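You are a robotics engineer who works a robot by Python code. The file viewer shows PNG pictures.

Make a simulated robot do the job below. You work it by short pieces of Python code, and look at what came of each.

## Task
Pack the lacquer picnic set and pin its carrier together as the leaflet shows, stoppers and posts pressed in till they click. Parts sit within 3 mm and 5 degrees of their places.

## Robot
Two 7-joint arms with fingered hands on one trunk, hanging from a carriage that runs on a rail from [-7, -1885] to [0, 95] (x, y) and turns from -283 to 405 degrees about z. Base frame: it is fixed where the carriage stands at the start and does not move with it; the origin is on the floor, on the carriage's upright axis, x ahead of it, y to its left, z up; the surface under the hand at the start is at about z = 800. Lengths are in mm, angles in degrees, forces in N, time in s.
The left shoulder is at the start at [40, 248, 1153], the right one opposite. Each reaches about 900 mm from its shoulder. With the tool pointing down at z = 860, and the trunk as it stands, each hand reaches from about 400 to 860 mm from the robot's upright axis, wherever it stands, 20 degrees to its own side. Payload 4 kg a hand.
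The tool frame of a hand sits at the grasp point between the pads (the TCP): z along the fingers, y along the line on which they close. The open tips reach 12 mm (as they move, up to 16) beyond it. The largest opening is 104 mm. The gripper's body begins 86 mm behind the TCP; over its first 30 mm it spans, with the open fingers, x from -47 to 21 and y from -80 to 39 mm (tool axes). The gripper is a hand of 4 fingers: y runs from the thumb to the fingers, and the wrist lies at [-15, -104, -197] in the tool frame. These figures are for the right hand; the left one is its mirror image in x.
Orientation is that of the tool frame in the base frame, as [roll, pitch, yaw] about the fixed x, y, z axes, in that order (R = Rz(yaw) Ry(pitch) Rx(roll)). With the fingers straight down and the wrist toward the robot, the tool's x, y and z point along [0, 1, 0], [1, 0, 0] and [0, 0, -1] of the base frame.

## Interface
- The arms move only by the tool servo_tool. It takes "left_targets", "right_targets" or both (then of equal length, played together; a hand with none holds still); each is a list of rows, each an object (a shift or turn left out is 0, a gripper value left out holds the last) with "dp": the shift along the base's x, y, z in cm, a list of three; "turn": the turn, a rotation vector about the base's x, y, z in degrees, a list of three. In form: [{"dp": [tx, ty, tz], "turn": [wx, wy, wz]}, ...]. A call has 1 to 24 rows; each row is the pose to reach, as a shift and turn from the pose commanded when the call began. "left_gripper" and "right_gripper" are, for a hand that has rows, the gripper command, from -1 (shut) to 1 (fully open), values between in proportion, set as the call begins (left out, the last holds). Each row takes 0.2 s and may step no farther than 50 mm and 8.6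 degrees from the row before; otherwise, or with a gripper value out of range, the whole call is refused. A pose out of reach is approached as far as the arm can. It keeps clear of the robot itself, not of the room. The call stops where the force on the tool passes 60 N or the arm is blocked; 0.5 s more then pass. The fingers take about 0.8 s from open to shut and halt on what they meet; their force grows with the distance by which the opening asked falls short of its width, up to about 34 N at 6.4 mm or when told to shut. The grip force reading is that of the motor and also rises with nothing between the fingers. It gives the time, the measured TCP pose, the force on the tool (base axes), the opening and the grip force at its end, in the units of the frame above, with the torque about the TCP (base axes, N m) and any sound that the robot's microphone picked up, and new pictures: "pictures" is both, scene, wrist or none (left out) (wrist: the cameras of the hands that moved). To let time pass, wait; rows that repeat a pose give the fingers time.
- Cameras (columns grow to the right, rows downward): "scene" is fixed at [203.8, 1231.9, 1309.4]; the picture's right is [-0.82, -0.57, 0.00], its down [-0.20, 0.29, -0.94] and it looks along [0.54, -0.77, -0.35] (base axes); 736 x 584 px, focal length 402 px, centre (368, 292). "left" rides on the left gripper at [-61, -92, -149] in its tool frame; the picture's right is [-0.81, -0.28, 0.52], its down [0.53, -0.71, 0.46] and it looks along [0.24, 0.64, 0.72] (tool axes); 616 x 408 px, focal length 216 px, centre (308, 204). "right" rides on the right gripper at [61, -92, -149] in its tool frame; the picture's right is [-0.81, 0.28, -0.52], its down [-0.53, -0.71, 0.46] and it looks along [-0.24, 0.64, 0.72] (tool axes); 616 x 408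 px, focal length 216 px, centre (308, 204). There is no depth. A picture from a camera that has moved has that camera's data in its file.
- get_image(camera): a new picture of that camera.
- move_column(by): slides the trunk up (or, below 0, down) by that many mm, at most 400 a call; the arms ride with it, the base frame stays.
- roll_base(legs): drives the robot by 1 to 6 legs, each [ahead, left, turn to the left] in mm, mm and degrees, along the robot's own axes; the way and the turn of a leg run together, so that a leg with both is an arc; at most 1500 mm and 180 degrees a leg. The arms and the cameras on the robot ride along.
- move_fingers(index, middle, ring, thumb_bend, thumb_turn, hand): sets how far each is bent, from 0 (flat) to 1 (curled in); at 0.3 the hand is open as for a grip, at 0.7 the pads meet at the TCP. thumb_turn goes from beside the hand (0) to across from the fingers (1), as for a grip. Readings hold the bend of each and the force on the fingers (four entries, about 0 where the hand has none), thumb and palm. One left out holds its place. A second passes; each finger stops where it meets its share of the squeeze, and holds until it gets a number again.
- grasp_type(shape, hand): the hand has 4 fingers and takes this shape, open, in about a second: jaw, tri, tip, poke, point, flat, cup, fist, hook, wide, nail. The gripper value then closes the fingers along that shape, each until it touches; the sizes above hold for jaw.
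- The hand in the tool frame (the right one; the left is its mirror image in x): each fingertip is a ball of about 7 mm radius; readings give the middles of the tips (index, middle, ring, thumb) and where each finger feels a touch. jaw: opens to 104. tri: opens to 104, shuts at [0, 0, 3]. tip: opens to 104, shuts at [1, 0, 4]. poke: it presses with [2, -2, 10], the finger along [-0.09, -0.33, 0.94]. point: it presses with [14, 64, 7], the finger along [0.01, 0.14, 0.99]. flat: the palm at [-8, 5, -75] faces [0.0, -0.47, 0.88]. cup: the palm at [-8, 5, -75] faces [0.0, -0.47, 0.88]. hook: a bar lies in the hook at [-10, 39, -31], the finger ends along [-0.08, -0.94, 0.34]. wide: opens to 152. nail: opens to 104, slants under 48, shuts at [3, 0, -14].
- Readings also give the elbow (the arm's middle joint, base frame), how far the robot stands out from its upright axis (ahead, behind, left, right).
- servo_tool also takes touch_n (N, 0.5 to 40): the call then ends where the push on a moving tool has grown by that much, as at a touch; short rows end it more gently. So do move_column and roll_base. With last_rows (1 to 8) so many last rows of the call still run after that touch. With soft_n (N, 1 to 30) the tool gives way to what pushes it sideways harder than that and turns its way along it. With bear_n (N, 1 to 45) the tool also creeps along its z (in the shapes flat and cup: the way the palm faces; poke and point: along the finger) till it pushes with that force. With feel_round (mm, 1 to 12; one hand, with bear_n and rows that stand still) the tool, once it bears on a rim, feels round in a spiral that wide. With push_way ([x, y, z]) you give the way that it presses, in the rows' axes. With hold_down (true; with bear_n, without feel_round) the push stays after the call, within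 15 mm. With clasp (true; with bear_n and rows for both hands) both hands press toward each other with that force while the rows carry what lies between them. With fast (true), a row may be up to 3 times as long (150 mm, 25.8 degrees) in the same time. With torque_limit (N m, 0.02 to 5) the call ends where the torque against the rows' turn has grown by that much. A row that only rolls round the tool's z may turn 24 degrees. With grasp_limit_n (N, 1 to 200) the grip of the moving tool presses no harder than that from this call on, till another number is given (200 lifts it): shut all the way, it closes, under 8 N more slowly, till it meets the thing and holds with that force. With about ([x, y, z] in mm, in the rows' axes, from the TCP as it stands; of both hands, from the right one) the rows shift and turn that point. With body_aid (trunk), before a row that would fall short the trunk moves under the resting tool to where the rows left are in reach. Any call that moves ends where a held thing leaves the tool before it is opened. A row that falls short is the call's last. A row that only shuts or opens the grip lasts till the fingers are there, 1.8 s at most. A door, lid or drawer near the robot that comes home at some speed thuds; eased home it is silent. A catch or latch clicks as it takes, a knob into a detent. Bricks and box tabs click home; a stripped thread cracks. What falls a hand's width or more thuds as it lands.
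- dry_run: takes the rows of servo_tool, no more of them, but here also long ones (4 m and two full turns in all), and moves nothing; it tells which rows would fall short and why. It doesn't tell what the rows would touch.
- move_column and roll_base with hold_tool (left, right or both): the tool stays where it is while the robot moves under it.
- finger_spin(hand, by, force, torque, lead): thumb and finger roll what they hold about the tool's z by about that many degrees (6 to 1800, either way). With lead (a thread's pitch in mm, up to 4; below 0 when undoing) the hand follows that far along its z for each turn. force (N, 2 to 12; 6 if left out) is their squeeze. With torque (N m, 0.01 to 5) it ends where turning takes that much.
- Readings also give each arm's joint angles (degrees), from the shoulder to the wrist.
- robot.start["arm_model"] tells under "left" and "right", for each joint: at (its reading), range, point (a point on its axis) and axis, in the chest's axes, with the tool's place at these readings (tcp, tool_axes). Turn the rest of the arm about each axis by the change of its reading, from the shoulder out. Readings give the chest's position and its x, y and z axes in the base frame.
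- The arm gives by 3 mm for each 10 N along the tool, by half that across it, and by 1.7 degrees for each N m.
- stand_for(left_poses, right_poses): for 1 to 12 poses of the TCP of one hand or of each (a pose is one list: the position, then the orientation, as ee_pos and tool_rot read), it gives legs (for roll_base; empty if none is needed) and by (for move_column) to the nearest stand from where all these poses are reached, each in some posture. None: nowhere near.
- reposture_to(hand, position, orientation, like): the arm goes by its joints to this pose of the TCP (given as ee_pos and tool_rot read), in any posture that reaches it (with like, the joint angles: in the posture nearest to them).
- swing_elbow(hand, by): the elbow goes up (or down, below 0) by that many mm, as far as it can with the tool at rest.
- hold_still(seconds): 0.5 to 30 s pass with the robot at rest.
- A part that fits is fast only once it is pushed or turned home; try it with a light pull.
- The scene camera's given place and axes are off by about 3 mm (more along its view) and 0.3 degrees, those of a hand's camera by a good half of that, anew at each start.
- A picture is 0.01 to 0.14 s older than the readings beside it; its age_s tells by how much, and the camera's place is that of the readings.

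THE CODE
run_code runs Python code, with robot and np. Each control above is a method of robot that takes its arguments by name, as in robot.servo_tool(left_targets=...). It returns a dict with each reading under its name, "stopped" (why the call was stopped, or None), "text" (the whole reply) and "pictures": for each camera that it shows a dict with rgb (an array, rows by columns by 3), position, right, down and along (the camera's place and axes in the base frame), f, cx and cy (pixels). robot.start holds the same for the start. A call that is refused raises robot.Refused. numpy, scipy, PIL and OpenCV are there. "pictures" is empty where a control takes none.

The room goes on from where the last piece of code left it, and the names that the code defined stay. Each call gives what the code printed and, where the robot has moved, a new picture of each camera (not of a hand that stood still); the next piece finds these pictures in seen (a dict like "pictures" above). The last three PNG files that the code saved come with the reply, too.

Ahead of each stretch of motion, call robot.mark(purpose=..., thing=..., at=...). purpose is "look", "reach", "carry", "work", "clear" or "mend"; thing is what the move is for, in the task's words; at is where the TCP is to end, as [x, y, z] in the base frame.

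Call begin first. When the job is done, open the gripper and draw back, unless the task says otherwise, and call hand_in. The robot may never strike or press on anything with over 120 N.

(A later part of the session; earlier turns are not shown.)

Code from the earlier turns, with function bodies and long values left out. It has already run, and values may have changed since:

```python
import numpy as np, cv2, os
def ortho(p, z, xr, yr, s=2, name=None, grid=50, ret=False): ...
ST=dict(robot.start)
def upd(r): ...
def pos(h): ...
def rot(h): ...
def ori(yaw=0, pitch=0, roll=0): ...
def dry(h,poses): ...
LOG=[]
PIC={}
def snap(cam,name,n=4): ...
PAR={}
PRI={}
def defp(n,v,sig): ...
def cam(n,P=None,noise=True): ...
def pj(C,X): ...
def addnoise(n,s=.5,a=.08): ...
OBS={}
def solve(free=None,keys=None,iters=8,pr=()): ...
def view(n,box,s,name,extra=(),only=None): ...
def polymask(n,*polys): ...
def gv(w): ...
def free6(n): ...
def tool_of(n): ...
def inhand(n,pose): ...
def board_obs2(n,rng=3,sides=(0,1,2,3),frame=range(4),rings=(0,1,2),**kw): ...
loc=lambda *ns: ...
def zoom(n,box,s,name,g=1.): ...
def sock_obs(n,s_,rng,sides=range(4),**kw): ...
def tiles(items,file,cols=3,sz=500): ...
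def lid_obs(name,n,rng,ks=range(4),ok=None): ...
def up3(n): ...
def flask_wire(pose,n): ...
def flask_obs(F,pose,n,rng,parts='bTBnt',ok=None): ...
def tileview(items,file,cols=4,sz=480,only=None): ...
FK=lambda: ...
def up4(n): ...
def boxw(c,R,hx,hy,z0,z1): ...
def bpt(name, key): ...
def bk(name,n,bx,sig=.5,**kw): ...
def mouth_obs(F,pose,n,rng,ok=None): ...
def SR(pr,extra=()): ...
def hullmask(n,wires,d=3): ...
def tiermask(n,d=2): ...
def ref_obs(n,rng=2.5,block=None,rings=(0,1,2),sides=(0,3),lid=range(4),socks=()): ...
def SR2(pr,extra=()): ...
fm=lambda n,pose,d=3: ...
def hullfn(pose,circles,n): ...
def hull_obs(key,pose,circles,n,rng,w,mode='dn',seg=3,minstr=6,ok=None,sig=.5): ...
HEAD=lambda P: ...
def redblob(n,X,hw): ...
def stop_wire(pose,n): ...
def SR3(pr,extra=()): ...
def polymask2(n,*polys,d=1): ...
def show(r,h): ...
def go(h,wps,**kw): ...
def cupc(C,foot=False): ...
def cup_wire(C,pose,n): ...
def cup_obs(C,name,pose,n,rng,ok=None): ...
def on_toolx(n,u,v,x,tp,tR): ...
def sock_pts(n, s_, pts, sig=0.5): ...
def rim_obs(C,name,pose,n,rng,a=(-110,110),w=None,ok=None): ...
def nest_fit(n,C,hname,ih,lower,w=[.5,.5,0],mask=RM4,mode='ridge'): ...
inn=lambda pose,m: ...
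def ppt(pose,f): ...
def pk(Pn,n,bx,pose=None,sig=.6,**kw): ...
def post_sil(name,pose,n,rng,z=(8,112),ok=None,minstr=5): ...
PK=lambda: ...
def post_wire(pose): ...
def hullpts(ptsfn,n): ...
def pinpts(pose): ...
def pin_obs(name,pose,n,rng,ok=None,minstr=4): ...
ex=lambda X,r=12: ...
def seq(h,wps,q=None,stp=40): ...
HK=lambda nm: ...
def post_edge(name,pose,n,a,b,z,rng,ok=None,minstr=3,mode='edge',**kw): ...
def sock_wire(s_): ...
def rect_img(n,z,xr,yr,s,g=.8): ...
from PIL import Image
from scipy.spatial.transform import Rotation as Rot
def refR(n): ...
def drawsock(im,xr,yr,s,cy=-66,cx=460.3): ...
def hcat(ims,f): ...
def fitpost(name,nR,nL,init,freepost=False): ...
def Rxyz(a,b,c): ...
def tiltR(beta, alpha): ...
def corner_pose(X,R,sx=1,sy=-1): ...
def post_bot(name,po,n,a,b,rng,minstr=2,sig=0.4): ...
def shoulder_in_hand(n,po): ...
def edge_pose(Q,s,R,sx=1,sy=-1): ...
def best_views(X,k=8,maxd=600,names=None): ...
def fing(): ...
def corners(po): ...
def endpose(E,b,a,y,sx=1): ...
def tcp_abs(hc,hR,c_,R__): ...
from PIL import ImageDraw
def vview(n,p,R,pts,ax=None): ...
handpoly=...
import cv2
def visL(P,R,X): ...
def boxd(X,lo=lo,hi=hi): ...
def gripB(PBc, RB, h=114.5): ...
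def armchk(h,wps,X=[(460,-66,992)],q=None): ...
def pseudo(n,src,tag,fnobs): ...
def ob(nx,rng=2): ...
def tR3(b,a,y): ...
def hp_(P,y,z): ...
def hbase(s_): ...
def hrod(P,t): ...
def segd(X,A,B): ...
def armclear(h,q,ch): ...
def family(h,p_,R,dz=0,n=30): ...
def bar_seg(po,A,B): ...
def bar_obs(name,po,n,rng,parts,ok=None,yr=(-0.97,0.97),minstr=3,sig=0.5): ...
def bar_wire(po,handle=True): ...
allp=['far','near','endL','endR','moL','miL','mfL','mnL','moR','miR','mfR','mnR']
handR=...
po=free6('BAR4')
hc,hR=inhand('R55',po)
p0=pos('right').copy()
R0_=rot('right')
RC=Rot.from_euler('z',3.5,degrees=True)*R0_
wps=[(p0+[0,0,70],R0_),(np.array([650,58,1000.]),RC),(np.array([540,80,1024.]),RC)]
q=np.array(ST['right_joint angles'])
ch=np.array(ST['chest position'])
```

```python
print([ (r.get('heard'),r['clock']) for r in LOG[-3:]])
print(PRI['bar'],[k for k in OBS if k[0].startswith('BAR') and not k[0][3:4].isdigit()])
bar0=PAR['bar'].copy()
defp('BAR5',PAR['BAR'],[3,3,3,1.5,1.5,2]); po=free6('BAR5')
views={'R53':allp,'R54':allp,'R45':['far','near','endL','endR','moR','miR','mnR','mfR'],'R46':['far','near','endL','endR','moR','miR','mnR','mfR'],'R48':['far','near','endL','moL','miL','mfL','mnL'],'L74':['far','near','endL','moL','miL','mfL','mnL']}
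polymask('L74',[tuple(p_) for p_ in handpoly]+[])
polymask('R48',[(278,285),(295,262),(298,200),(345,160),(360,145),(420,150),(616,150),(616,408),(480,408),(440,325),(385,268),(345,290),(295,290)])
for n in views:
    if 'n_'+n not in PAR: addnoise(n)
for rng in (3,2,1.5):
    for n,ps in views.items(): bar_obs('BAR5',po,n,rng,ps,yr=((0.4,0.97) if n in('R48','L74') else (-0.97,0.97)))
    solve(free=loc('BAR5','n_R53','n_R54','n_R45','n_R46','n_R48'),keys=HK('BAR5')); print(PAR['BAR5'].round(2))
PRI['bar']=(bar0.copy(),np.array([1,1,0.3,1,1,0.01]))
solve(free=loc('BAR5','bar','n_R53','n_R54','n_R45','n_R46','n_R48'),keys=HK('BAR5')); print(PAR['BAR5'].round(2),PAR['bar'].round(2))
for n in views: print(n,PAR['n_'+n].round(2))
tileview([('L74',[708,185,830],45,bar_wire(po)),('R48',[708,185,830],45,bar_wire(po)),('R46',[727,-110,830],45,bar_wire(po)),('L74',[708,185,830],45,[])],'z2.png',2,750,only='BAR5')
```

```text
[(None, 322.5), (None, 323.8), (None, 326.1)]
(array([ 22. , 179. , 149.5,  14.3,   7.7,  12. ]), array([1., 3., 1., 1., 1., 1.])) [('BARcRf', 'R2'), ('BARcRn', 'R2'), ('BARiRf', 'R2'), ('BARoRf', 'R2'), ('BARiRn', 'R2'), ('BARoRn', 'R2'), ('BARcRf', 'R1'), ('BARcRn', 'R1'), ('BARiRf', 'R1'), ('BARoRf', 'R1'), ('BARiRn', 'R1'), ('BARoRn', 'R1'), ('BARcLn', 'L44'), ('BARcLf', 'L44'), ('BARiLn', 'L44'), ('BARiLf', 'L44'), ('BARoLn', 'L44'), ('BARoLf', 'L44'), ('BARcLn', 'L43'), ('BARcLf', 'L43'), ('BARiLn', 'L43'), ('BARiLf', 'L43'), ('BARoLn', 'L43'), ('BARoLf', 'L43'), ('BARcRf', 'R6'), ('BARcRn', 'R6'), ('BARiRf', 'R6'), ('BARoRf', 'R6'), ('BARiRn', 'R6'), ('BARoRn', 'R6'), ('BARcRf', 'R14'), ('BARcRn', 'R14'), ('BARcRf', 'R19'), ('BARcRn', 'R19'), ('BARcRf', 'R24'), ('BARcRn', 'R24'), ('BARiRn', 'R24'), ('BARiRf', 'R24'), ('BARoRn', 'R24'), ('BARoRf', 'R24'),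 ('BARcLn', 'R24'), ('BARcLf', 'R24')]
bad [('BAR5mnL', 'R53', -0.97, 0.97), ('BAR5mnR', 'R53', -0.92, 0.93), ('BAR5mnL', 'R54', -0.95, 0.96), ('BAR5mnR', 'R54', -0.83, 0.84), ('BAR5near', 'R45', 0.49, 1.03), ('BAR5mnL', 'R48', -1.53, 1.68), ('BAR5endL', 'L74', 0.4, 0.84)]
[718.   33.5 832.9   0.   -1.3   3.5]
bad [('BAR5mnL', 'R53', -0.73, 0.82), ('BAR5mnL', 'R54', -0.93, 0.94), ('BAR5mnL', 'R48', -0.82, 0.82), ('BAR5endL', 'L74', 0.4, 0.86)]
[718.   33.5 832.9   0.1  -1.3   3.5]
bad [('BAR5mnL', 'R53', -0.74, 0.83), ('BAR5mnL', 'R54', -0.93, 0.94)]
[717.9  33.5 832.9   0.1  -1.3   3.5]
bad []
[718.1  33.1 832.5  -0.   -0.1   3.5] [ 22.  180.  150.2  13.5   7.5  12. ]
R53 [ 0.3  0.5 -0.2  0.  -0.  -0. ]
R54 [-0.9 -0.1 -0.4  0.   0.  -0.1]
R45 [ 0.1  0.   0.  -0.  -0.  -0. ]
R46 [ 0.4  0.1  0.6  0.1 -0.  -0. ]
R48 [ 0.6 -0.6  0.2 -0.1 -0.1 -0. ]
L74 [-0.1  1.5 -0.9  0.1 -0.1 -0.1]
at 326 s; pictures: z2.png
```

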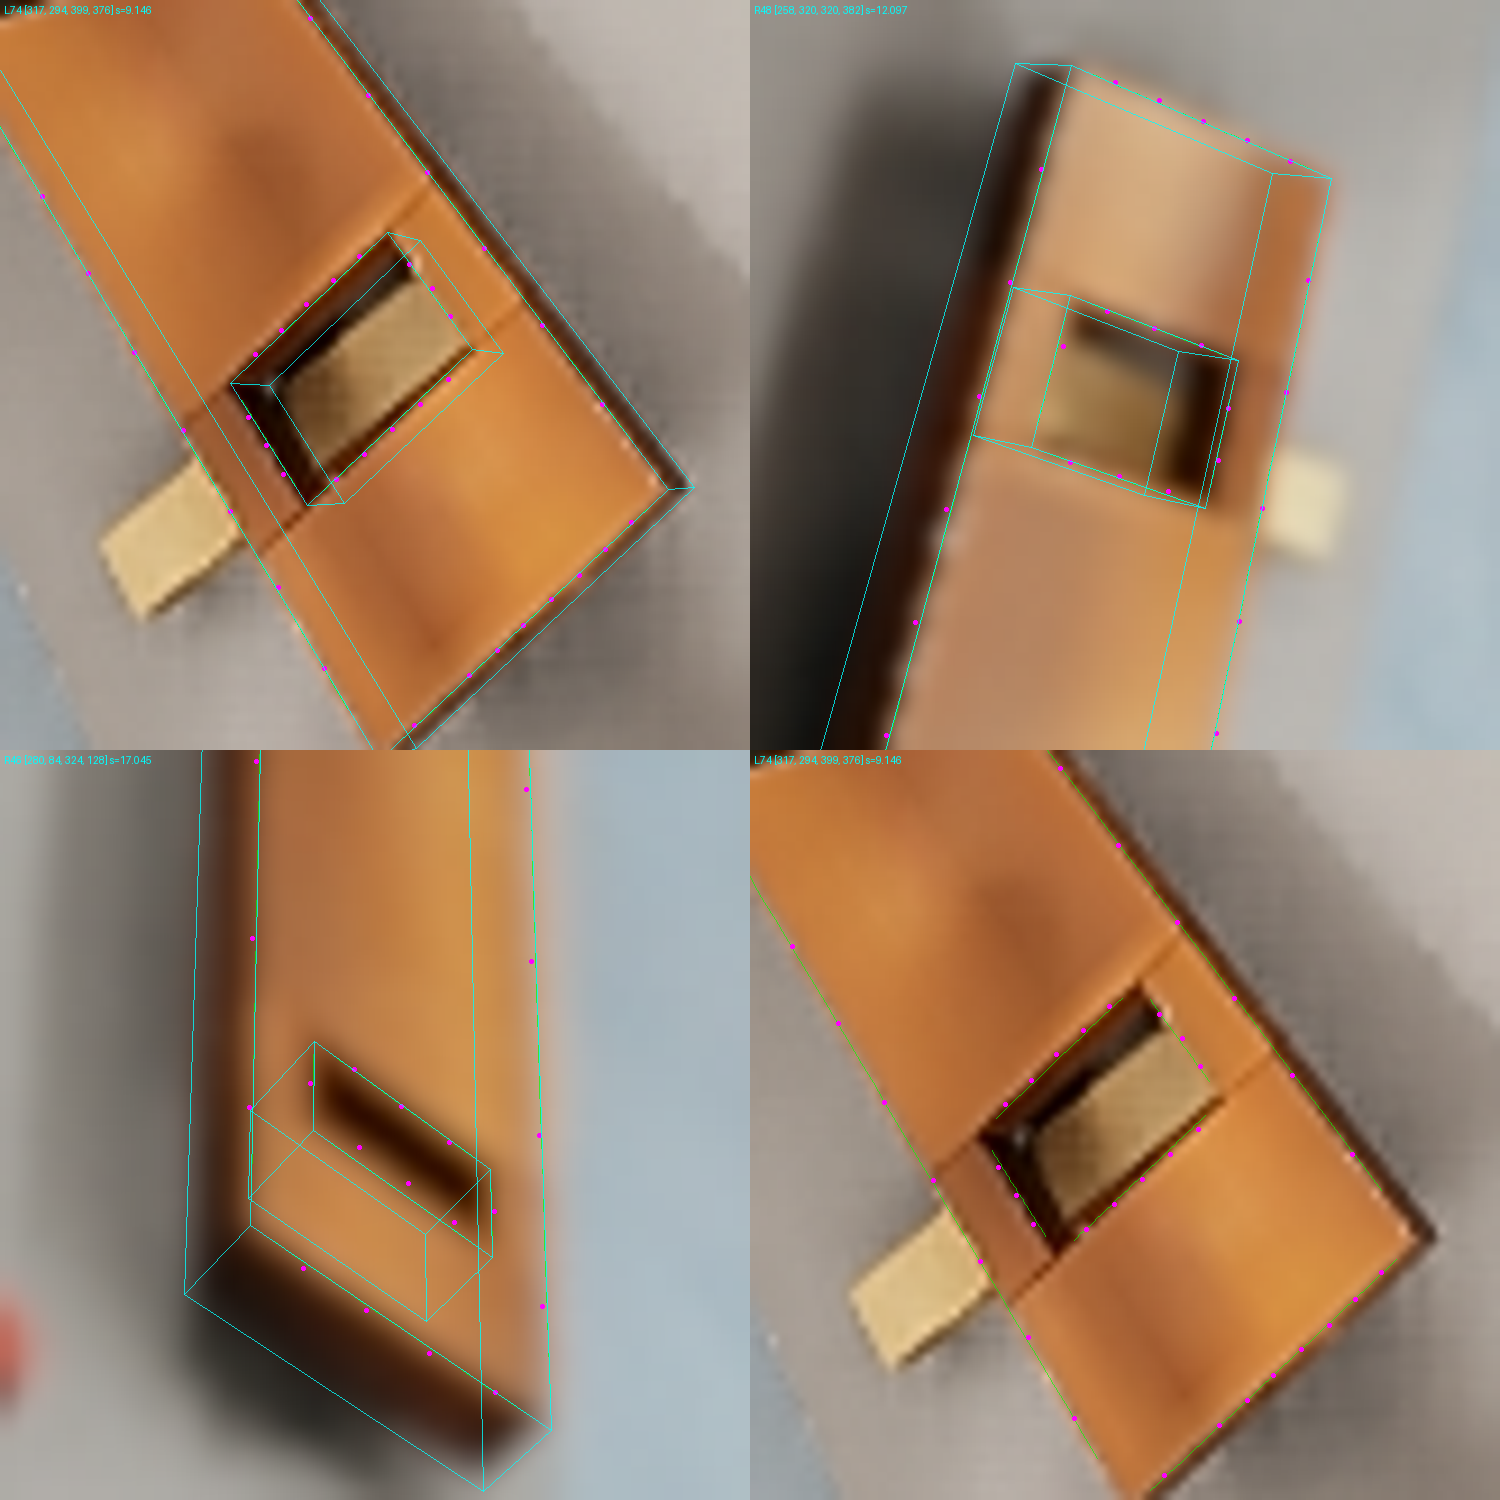

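```python
PAR['bar'][:]=[22.0,180.0,150.0,13.6,7.5,11.5]; PRI['bar']=(PAR['bar'].copy(),np.array([.2,.3,.3,.3,.3,1]))
polymask('R57',[(278,275),(295,255),(298,200),(345,160),(360,145),(420,150),(616,150),(616,408),(480,408),(440,325),(385,262),(340,296),(285,292)],[(235,238),(258,220),(318,252),(312,262),(258,236),(243,244)])
defp('BAR6',[719,33,832.5,0,0,0.5],[6,6,1.0,0.3,0.5,4]); po=free6('BAR6')
bk('BAR6','R57',(0,80,3,0,0),cLn=(278,293),cLf=(410,208),cRn=(1240,838),cRf=(1240,715))
solve(free=loc('BAR6'),keys=HK('BAR6'))
for rng in (3,2,1.5):
    bar_obs('BAR6',po,'R57',rng,allp)
    solve(free=loc('BAR6'),keys=HK('BAR6')); print(PAR['BAR6'].round(2))
view('R57',(40,100,480,380),3.5,'z1.png',bar_wire(po),only='BAR6')
yb=PAR['BAR6'][5]; BARc=np.r_[PAR['BAR6'][:2],832.5]
RBar=ori(yb,-1.5,4.5)
pg=BARc+[0,0,0]-RBar.apply([-5,0,-4.3]); print(pg,pos('right'))
for t_ in ([6,29,4],[-11,29,4],[-27.5,30,0],[0,-29,3]): print((pg+RBar.apply(t_)-BARc).round(1))
```

```text
bad []
bad [('BAR6cLn', 'R57', -1.03, 1.04), ('BAR6miL', 'R57', 1.05, 1.16)]
[719.   38.9 832.   -0.1  -0.    1. ]
bad [('BAR6cLn', 'R57', -1.03, 1.04), ('BAR6miL', 'R57', 1.1, 1.21)]
[719.1  38.9 832.   -0.1   0.    1. ]
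bad [('BAR6cLn', 'R57', -1.01, 1.02)]
[719.   38.7 832.   -0.1   0.1   1.1]
[719.1  44.  828.6] [716.6  41.4 881.4]
[29.  12.1 -6.7]
[29.3 -4.8 -8. ]
[ 30.5 -21.6  -5.3]
[-28.9   5.1  -7.6]
at 326 s; pictures: z1.png
```

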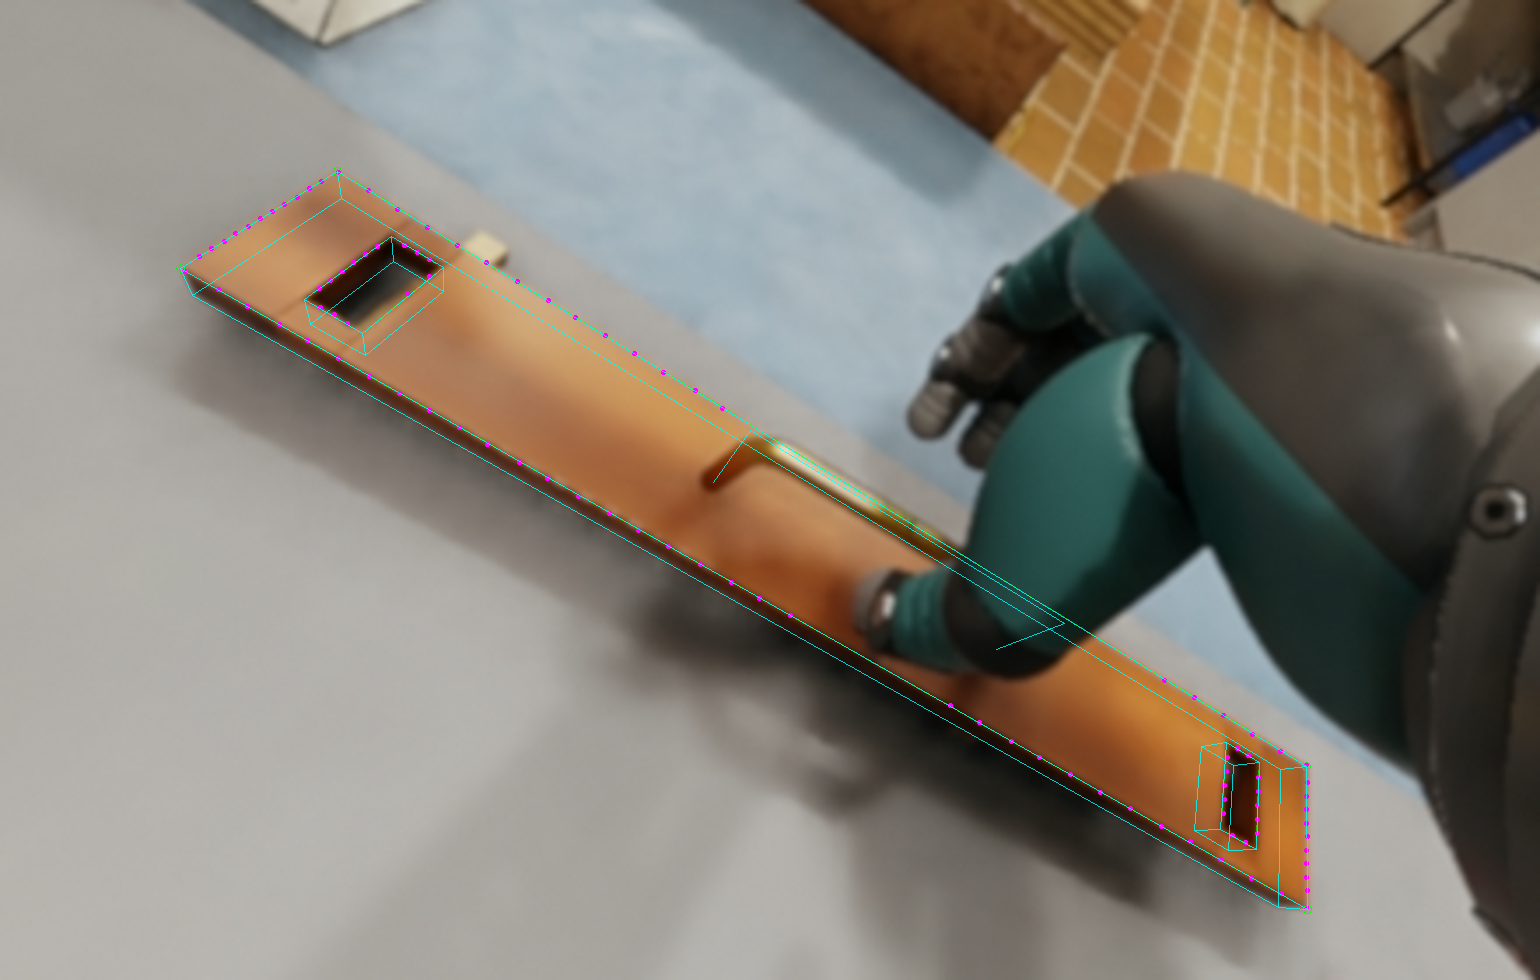

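```python
robot.mark(purpose="mend",thing="top bar",at=[719,44,827.5])
r=upd(robot.grasp_type(shape='jaw',hand='right')); print(r['right_fingertips'],r['right_ee_pos'])
pg[2]=827.6
r=go('right',[(pg+[0,0,22],RBar),(pg,RBar)],grip=gv(60),step=11,blend=5,hold=1,grasp_limit_n=20); fing()
snap('right','R58'); polymask('R58',handR)
defp('BAR7',PAR['BAR6'],[2,2,1.0,0.08,0.3,0.1]); po=free6('BAR7')
for rng in (3,1.5):
    bar_obs('BAR7',po,'R58',rng,['far','near','endL','moL','miL','mfL','mnL'])
    solve(free=loc('BAR7'),keys=HK('BAR7'))
hc,hR=inhand('R58',po); print(PAR['BAR7'].round(2),hc,hR.as_euler('xyz',degrees=True))
for t_ in ST['right_fingertips']: print('tip in bar frame',hR.inv().apply(np.array(t_)-hc).round(1))
view('R58',(40,100,480,380),3.5,'z1.png',bar_wire(po),only='BAR7')
```

```text
[[6.1, 55.2, 3.7], [-11.4, 57.6, 3.0], [-27.1, 55.9, 1.0], [1.0, -57.3, 1.9]] [716.2, 40.4, 880.1]
right pos [719.5  44.2 827.8] rot [ 4.5 -1.8  1.1] F [0.0, -0.5, 0.0] T [0.02, 0.0, -0.01] w 59.6 ff [0.0, 0.1, 0.1, 0.0, 0.0, 0.1] stop None t 328.8
   stopped None
   right_ee_pos [719.5, 44.2, 827.8]
   right_mean force [-0.17, -0.25, 0.23]
   right_bend [0.47, 0.47, 0.47, 0.47, 1.0]
   right_finger forces [0.0, 0.1, 0.1, 0.0, 0.0, 0.1]
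   right_fingertips [[6.4, 37.4, 3.6], [-10.8, 36.9, 3.4], [-27.3, 36.0, 1.0], [0.2, -38.5, 2.6]]
   right_touch [[7.3, 24.9, 5.3], [-11.1, 23.3, 5.0], [-27.6, 21.1, 0.3], [1.4, -20.2, 2.8]]
   right_gripper_width 59.6
   right_grip_force 0.1
bad []
bad []
[718.8  39.  831.6  -0.   -0.    0.9] [-4.9 -0.7 -4.2] [175.4  -1.8  90.3]
tip in bar frame [38.2 12.  -5.7]
tip in bar frame [37.8 -5.2 -6.9]
tip in bar frame [ 36.9 -21.8  -5.8]
tip in bar frame [-37.6   5.5  -7.6]
at 329 s; pictures: scene, right, z1.png
```

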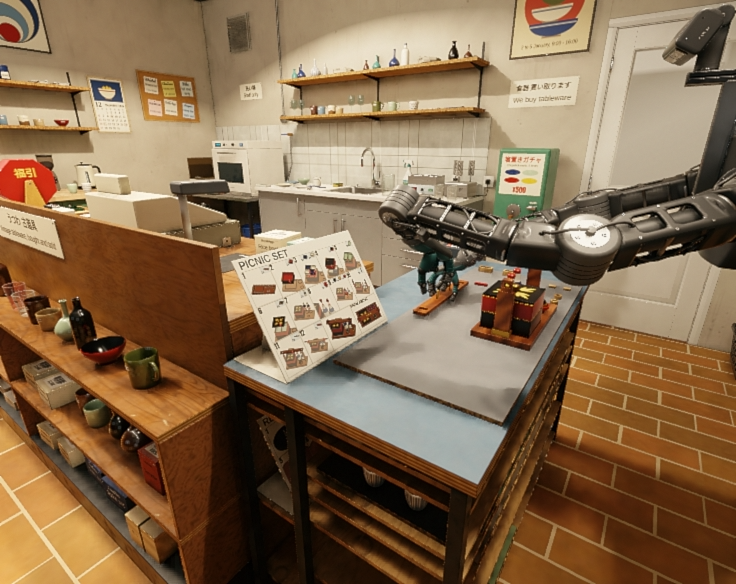

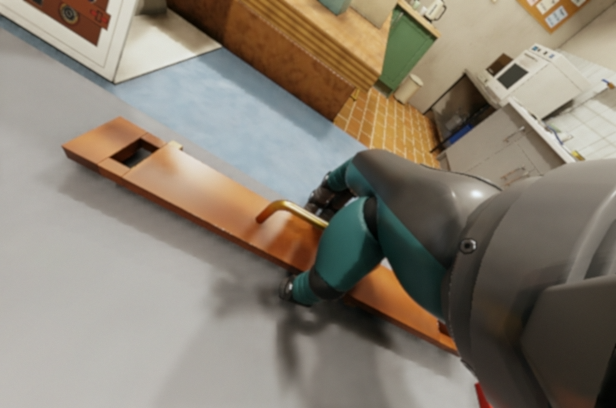

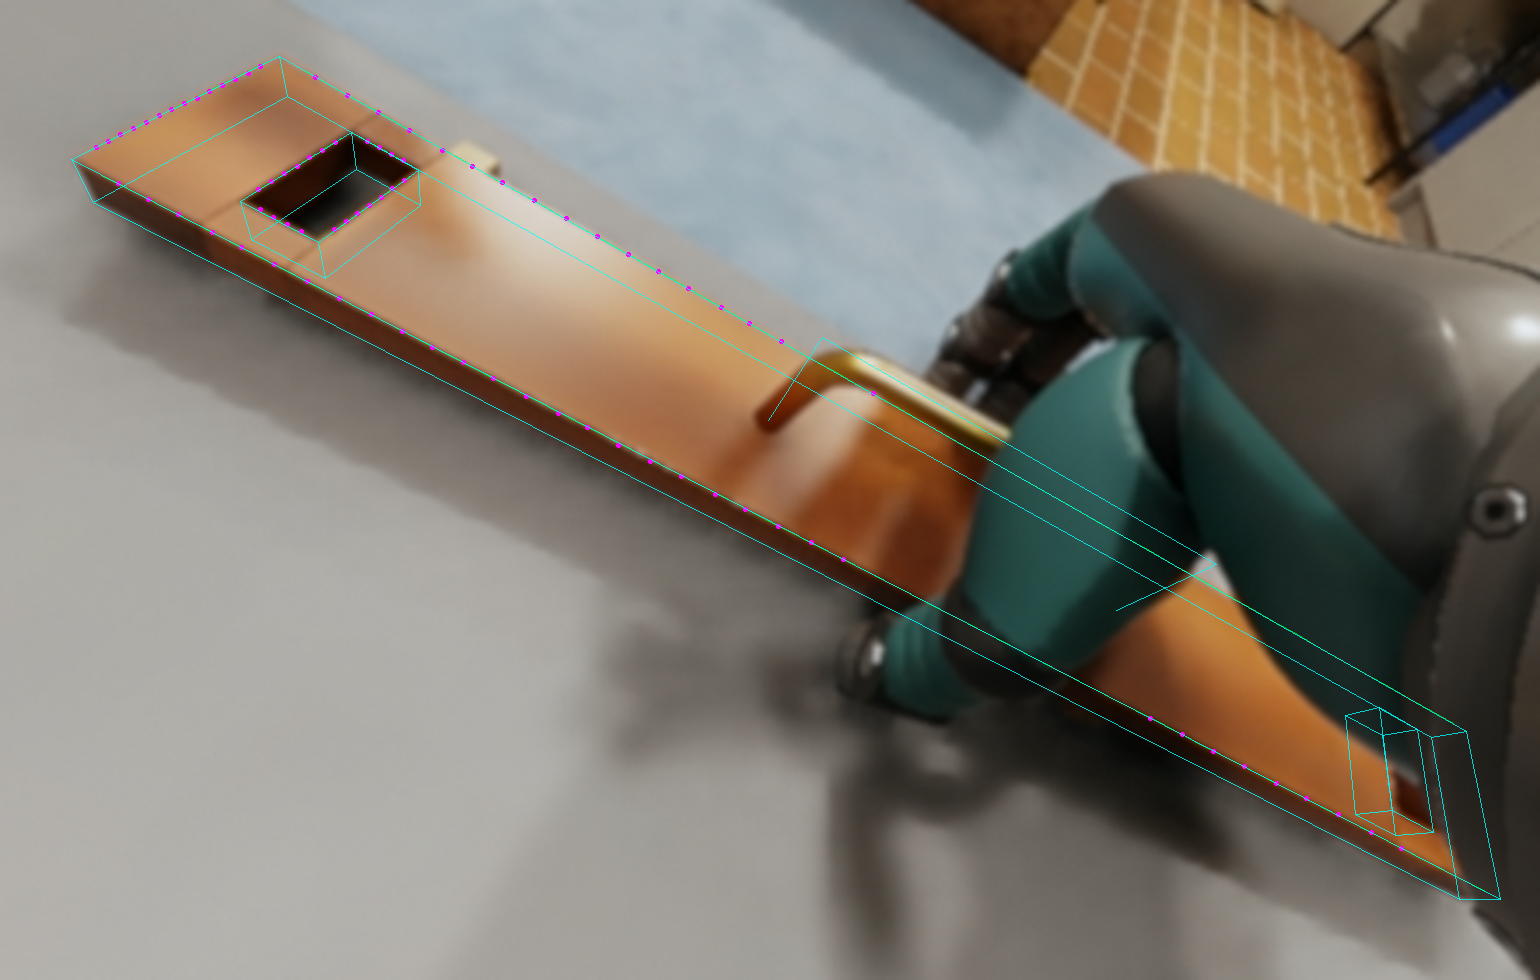

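```python
r=upd(robot.servo_tool(right_targets=[{"dp":[0,0,-0.13]}]*5,right_gripper=-1,grasp_limit_n=20)); LOG.append(r); fing()
snap('right','R59'); polymask('R59',[(278,270),(295,255),(298,200),(345,160),(360,145),(420,150),(616,150),(616,408),(480,408),(440,325),(385,262),(340,300),(285,295)],[(255,215),(270,195),(330,222),(322,238),(275,212),(263,225)])
view('R59',(40,100,480,380),3.5,'z1.png',bar_wire(po),only='xx')
```

```text
stopped None
   right_ee_pos [719.5, 44.3, 826.5]
   right_mean force [0.03, 0.14, -0.15]
   right_bend [0.56, 0.56, 0.57, 0.55, 1.0]
   right_finger forces [9.5, 4.4, 3.0, 0.0, 17.2, 0.1]
   right_fingertips [[5.5, 25.3, 3.6], [-11.8, 24.6, 3.2], [-27.4, 25.7, 1.3], [1.0, -27.7, 3.8]]
   right_touch [[6.0, 20.8, 4.4], [-10.9, 20.3, 3.3], [-26.6, 19.7, -0.1], [0.4, -23.3, 3.0]]
   right_gripper_width 38.3
   right_grip_force 20.4
at 330 s; pictures: scene, right, z1.png
```

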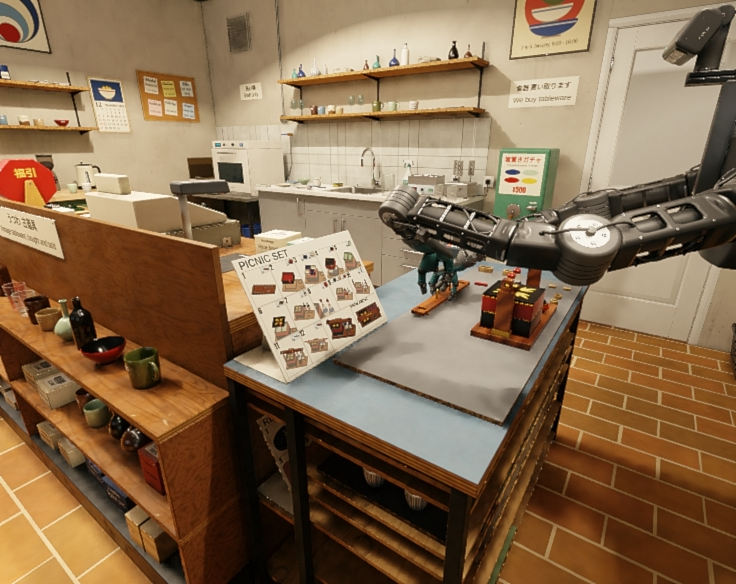

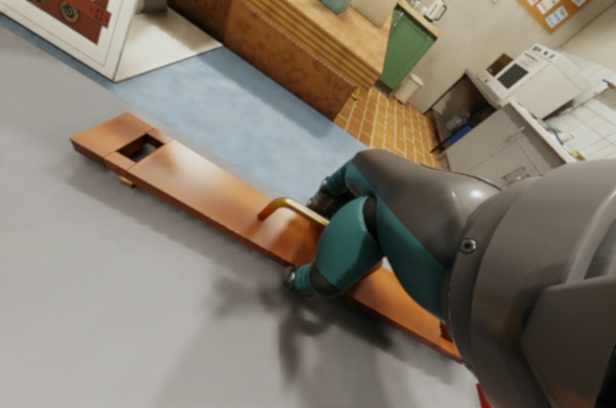

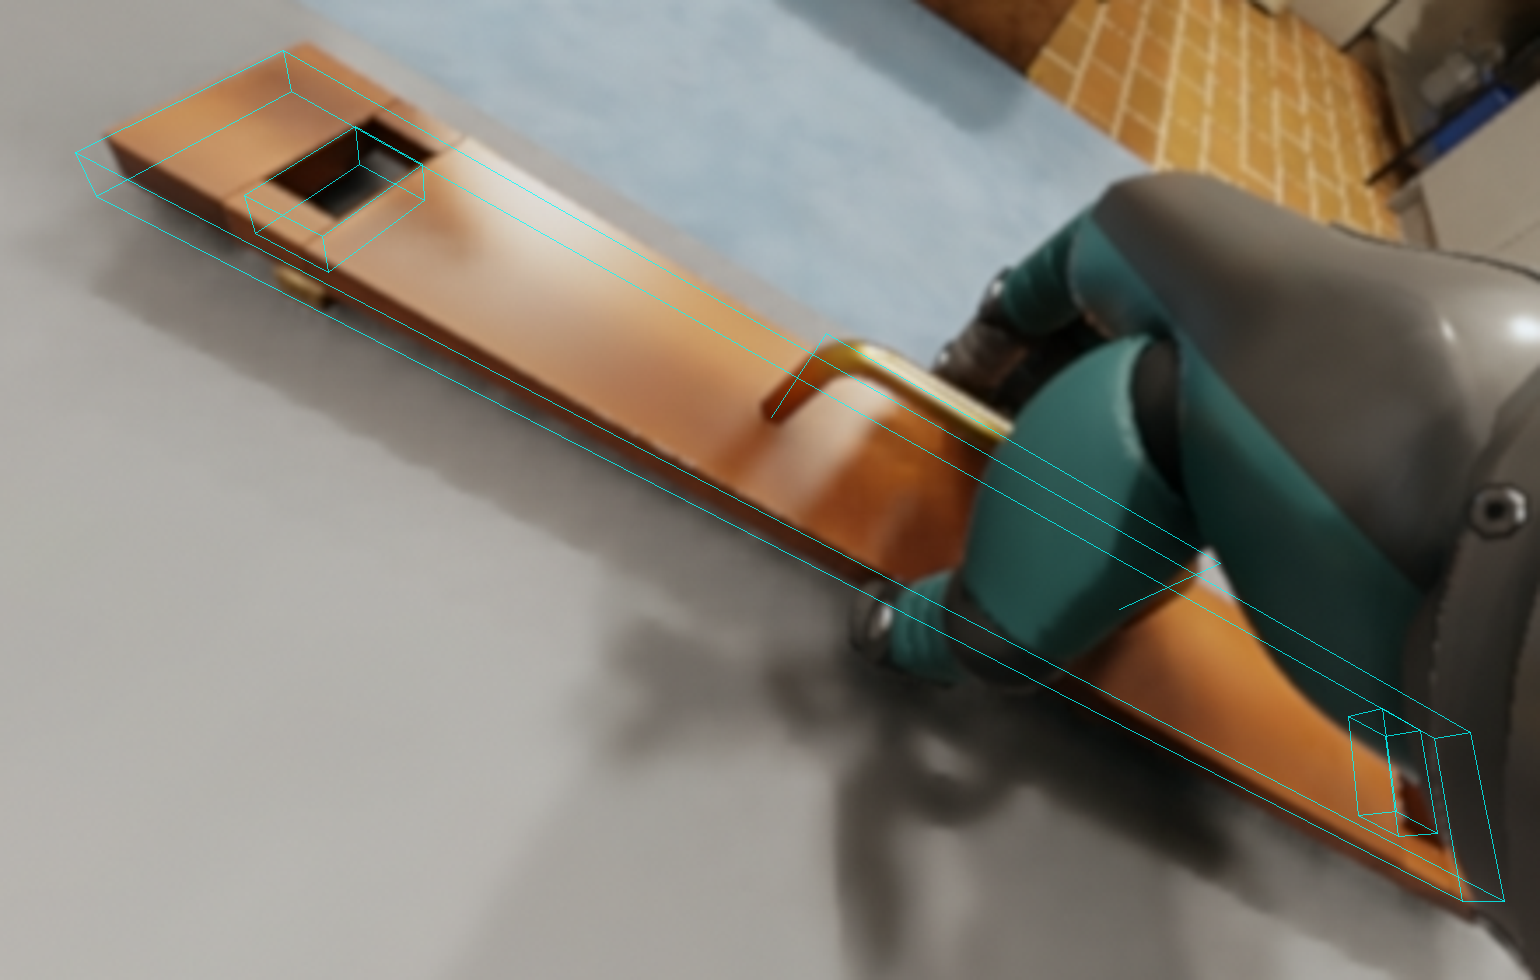

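```python
robot.mark(purpose="carry",thing="top bar",at=[540,85,1024])
p0=pos('right').copy(); R0_=rot('right')
r=go('right',[(p0+[0,0,24],R0_)],step=6,hold=3); fing()
snap('right','R60')
barmask=[[(278,270),(295,255),(298,200),(345,160),(360,145),(420,150),(616,150),(616,408),(480,408),(440,325),(385,262),(340,300),(285,295)],[(255,215),(270,195),(330,222),(322,238),(275,212),(263,225)]]
polymask('R60',*barmask)
tp,tR=tool_of('R60'); c=tp+tR.apply(hc+[0,0,-1.3]); R_=Rot.from_euler('z',-2,degrees=True)*tR*hR
defp('HB1',np.r_[c,R_.as_rotvec(degrees=True)],[2,2,1.5,3,3,3]); po=free6('HB1')
view('R60',(40,100,480,380),3.5,'z1.png',bar_wire(po),only='xx')
```

```text
right pos [718.4  43.5 852.1] rot [ 4.7 -1.9  1. ] F [-0.6, 0.8, -1.9] T [0.02, -0.04, 0.01] w 35.8 ff [10.6, 5.5, 3.2, 0.1, 19.1, 0.1] stop None t 332.0
   > left_mean force: [0.17, -0.1, -0.38]
   > right_mean force: [-0.04, 0.08, -1.56]
   > right_touch: [[5.8, 20.4, 3.8], [-11.0, 19.4, 3.8], [-28.4, 18.8, 0.2], [-0.4, -24.7, 2.7]]
   stopped None
   right_ee_pos [718.4, 43.5, 852.1]
   right_mean force [-0.04, 0.08, -1.56]
   right_bend [0.57, 0.57, 0.57, 0.55, 1.0]
   right_finger forces [10.6, 5.5, 3.2, 0.1, 19.1, 0.1]
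   right_fingertips [[6.3, 25.6, 4.4], [-11.2, 25.2, 4.5], [-28.3, 23.9, 0.9], [-0.2, -29.0, 2.3]]
   right_touch [[5.8, 20.4, 3.8], [-11.0, 19.4, 3.8], [-28.4, 18.8, 0.2], [-0.4, -24.7, 2.7]]
   right_gripper_width 35.8
   right_grip_force 19.5
at 332 s; pictures: scene, right, z1.png
```

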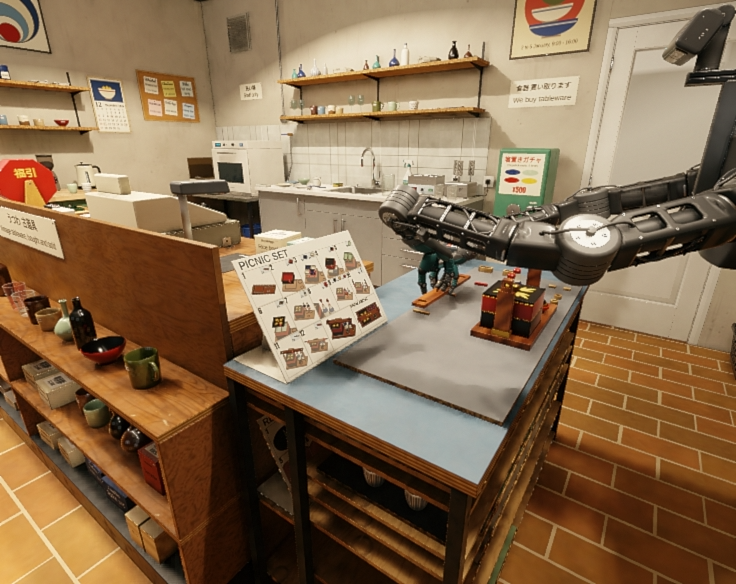

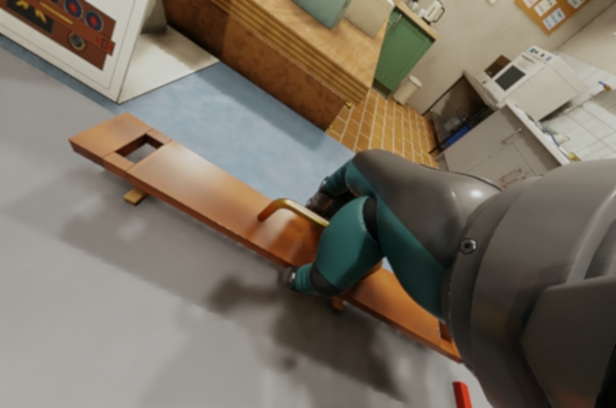

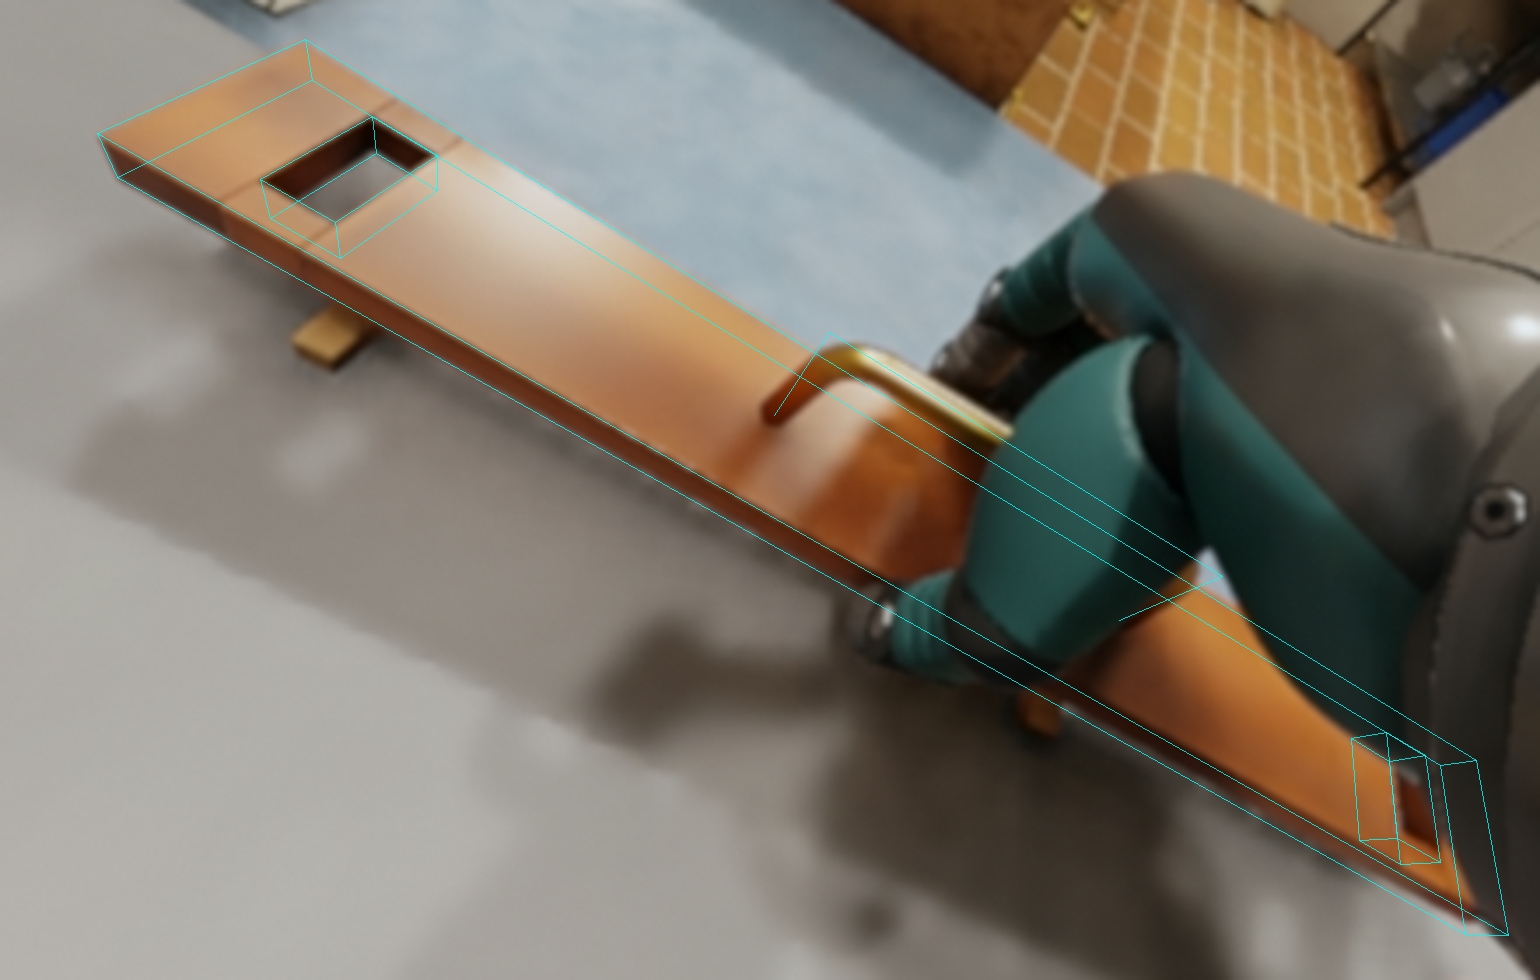

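```python
allb=['far','near','endL','moL','miL','mfL','mnL','miR','mnR']
for rng in (3,2,1.5):
    bar_obs('HB1',po,'R60',rng,allb)
    solve(free=loc('HB1'),keys=HK('HB1')); print(PAR['HB1'].round(2))
hcB,hRB=inhand('R60',po); print(hcB,hRB.as_euler('xyz',degrees=True))
for t_ in ST['right_fingertips']: print('tip in bar frame',hRB.inv().apply(np.array(t_)-hcB).round(1))
for n in ('L83','L85'):
    for rng in (4,2):
        lid_obs('LIDs',n,rng,ks=(0,3)); board_obs2(n,rng,sides=(0,1),frame=(),rings=()); sock_obs(n,1,rng,sides=(1,))
        solve(free=loc('n_'+n),keys=[k for k in OBS if k[1]==n])
    print(n,PAR['n_'+n])
for rng in (4,2):
    lid_obs('LIDs','R52',rng); solve(free=loc('n_R52'),keys=[k for k in OBS if k[1]=='R52'])
tiles([('L74',[460,-66,972],28),('L85',[460,233,972],28),('L85',[460,-66,972],32),('R52',[460,233,972],28),('R45',[677.6,-438.9,941],28),('R29',[588.6,-316.4,952],28)],'z1.png',3,600)
```

```text
bad []
[718.   38.  858.   -0.1  -0.1  -0.9]
bad []
[718.5  38.2 857.1   0.1  -0.3  -0.8]
bad []
[718.5  38.2 857.1   0.1  -0.3  -0.8]
[-4.9  0.2 -5.5] [175.3  -1.5  91.8]
tip in bar frame [25.3 12.7 -8.2]
tip in bar frame [25.5 -4.7 -9.7]
tip in bar frame [ 24.6 -22.1  -7.6]
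tip in bar frame [-29.1   4.4  -8.2]
bad [('LIDsleaf3', 'L83', -0.13, 1.26), ('Bside0', 'L83', 0.31, 0.9)]
bad [('Bside0', 'L83', 0.3, 0.87)]
L83 [ 0.1 -0.5 -0.1  0.  -0.   0.1]
bad [('LIDsleaf0', 'L85', 0.23, 1.36), ('LIDsleaf3', 'L85', 0.3, 1.21), ('Bside0', 'L85', 0.18, 0.82)]
bad [('Bside0', 'L85', 0.2, 0.83)]
L85 [-0.2  0.1 -0.4  0.1 -0.   0. ]
bad []
bad []
L74 [325, 5, 367, 47] 14.285714285714286
L85 [285, 93, 324, 132] 15.384615384615385
L85 [223, 84, 249, 110] 23.076923076923077
R52 [249, 228, 304, 283] 10.909090909090908
R45 [247, 232, 303, 288] 10.714285714285714
R29 [257, 227, 313, 283] 10.714285714285714
at 332 s; pictures: z1.png
```

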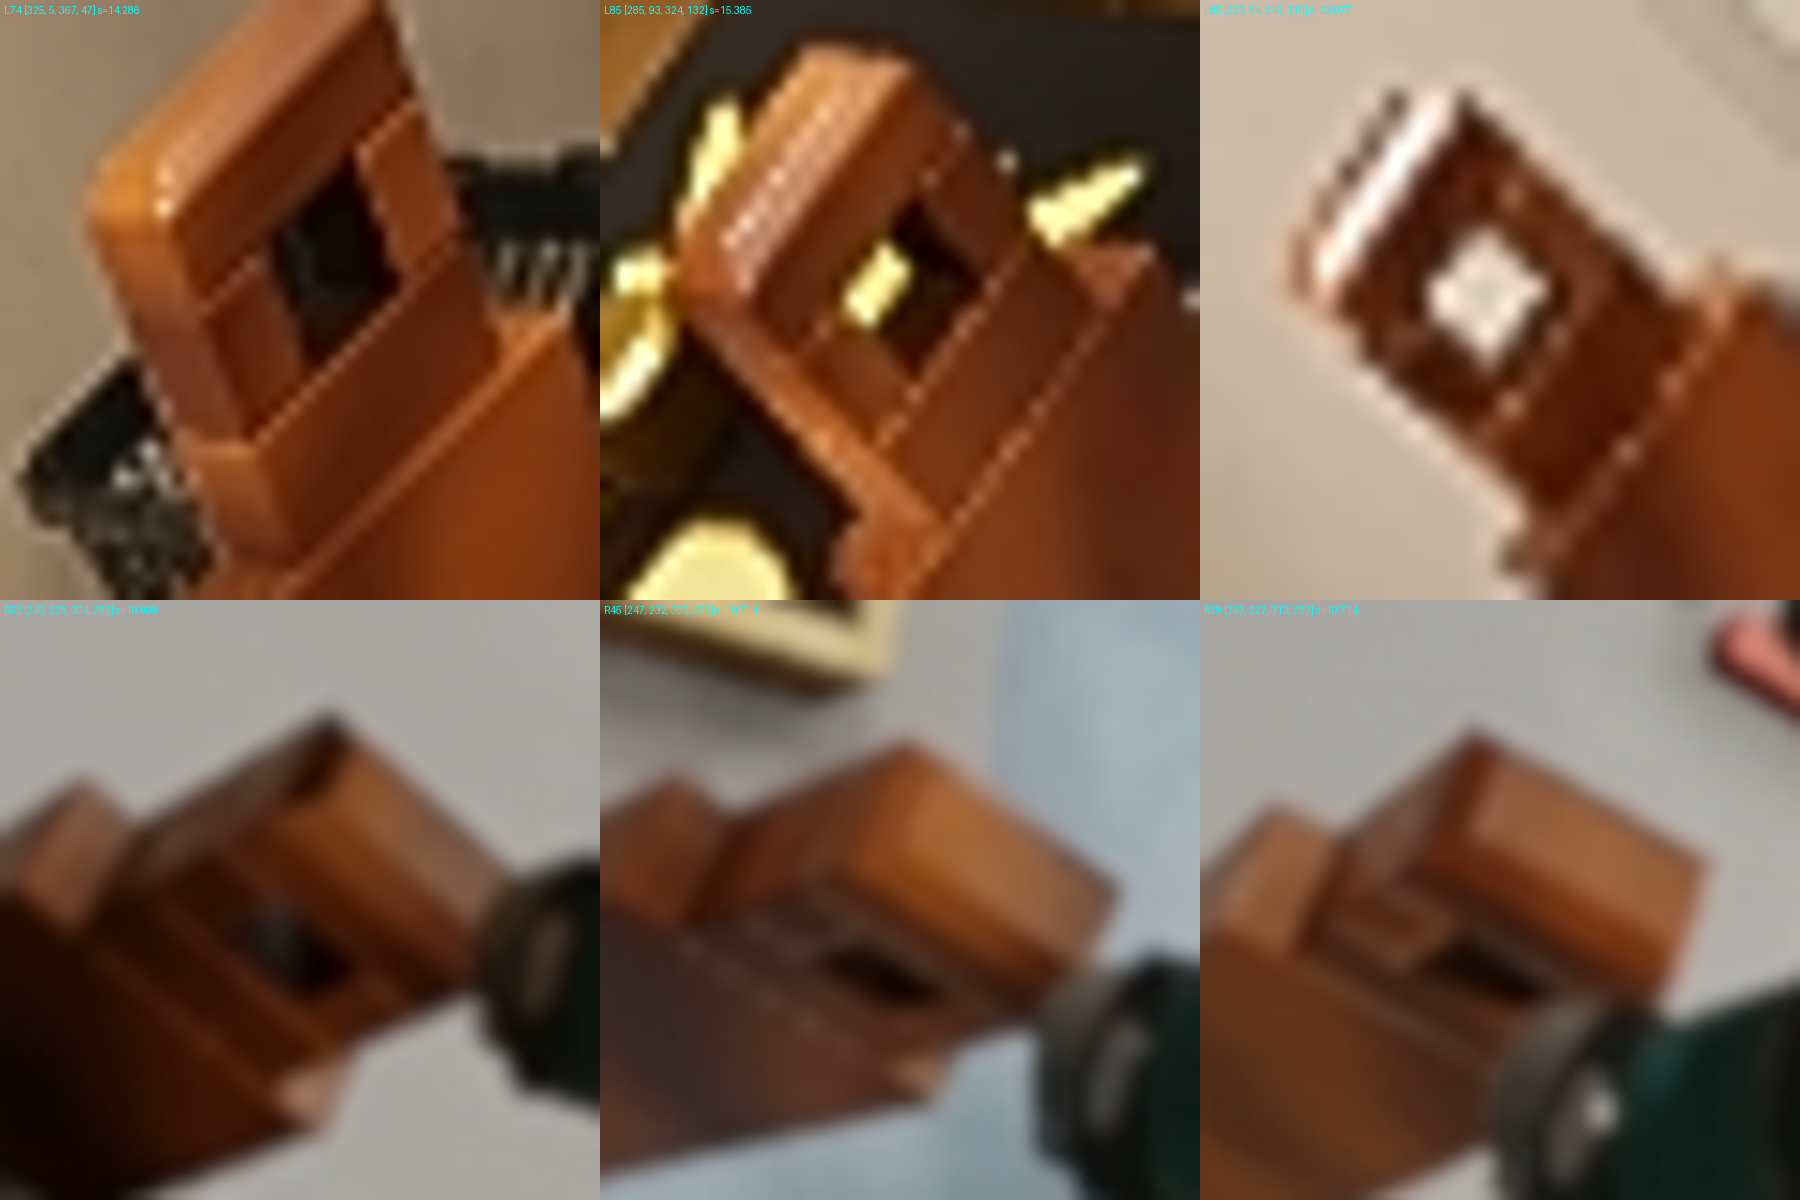

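```python
def plane_img(n,O,U,V,ur,vr,s,g=0.8,grid=None):
    us=np.arange(ur[0],ur[1],1/s)+0.5/s; vs=np.arange(vr[1],vr[0],-1/s)-0.5/s
    uu,vv=np.meshgrid(us,vs)
    X=np.array(O,float)+uu[...,None]*np.array(U,float)+vv[...,None]*np.array(V,float)
    uv=pj(cam(n),X.reshape(-1,3)).reshape(uu.shape+(2,)).astype(np.float32)
    im=cv2.remap(np.asarray(PIC[n]['rgb'],np.float32),uv[...,0]-0.5,uv[...,1]-0.5,cv2.INTER_CUBIC)
    im=Image.fromarray((255*(np.clip(im,0,255)/255)**g).astype('uint8')); d=ImageDraw.Draw(im)
    if grid:
        for u in np.arange(np.ceil(ur[0]/grid)*grid,ur[1],grid):
            x=(u-ur[0])*s; d.line([x,0,x,8],fill=(0,255,255)); d.text((x+2,8),'%g'%u,fill=(0,255,255))
            for v in np.arange(np.ceil(vr[0]/grid)*grid,vr[1],grid):
                y=(vr[1]-v)*s; d.ellipse([x-1,y-1,x+1,y+1],fill=(0,255,255))
        for v in np.arange(np.ceil(vr[0]/grid)*grid,vr[1],grid):
            y=(vr[1]-v)*s; d.text((2,y-5),'%g'%v,fill=(0,255,255))
    d.text((im.width-40,im.height-12),n,fill=(255,255,0))
    return im
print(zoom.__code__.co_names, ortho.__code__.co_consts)
hcat([plane_img(n,[0,y,0],[1,0,0],[0,0,1],(435,486),(948,1000),11,0.7,5) for n,y in (('L74',-59.5),('L85',239.5),('L83',239.5))],'z1.png')
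hcat([plane_img(n,[0,y,0],[1,0,0],[0,0,1],(435,486),(948,1000),11,0.7,5) for n,y in (('L85',-59.5),('R52',226.5),('L75',-59.5))],'z2.png')
```

```text
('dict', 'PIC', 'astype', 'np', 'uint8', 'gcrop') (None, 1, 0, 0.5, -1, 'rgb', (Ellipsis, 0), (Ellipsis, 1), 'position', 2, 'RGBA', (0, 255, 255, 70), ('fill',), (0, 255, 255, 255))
at 332 s; pictures: z1.png, z2.png
```

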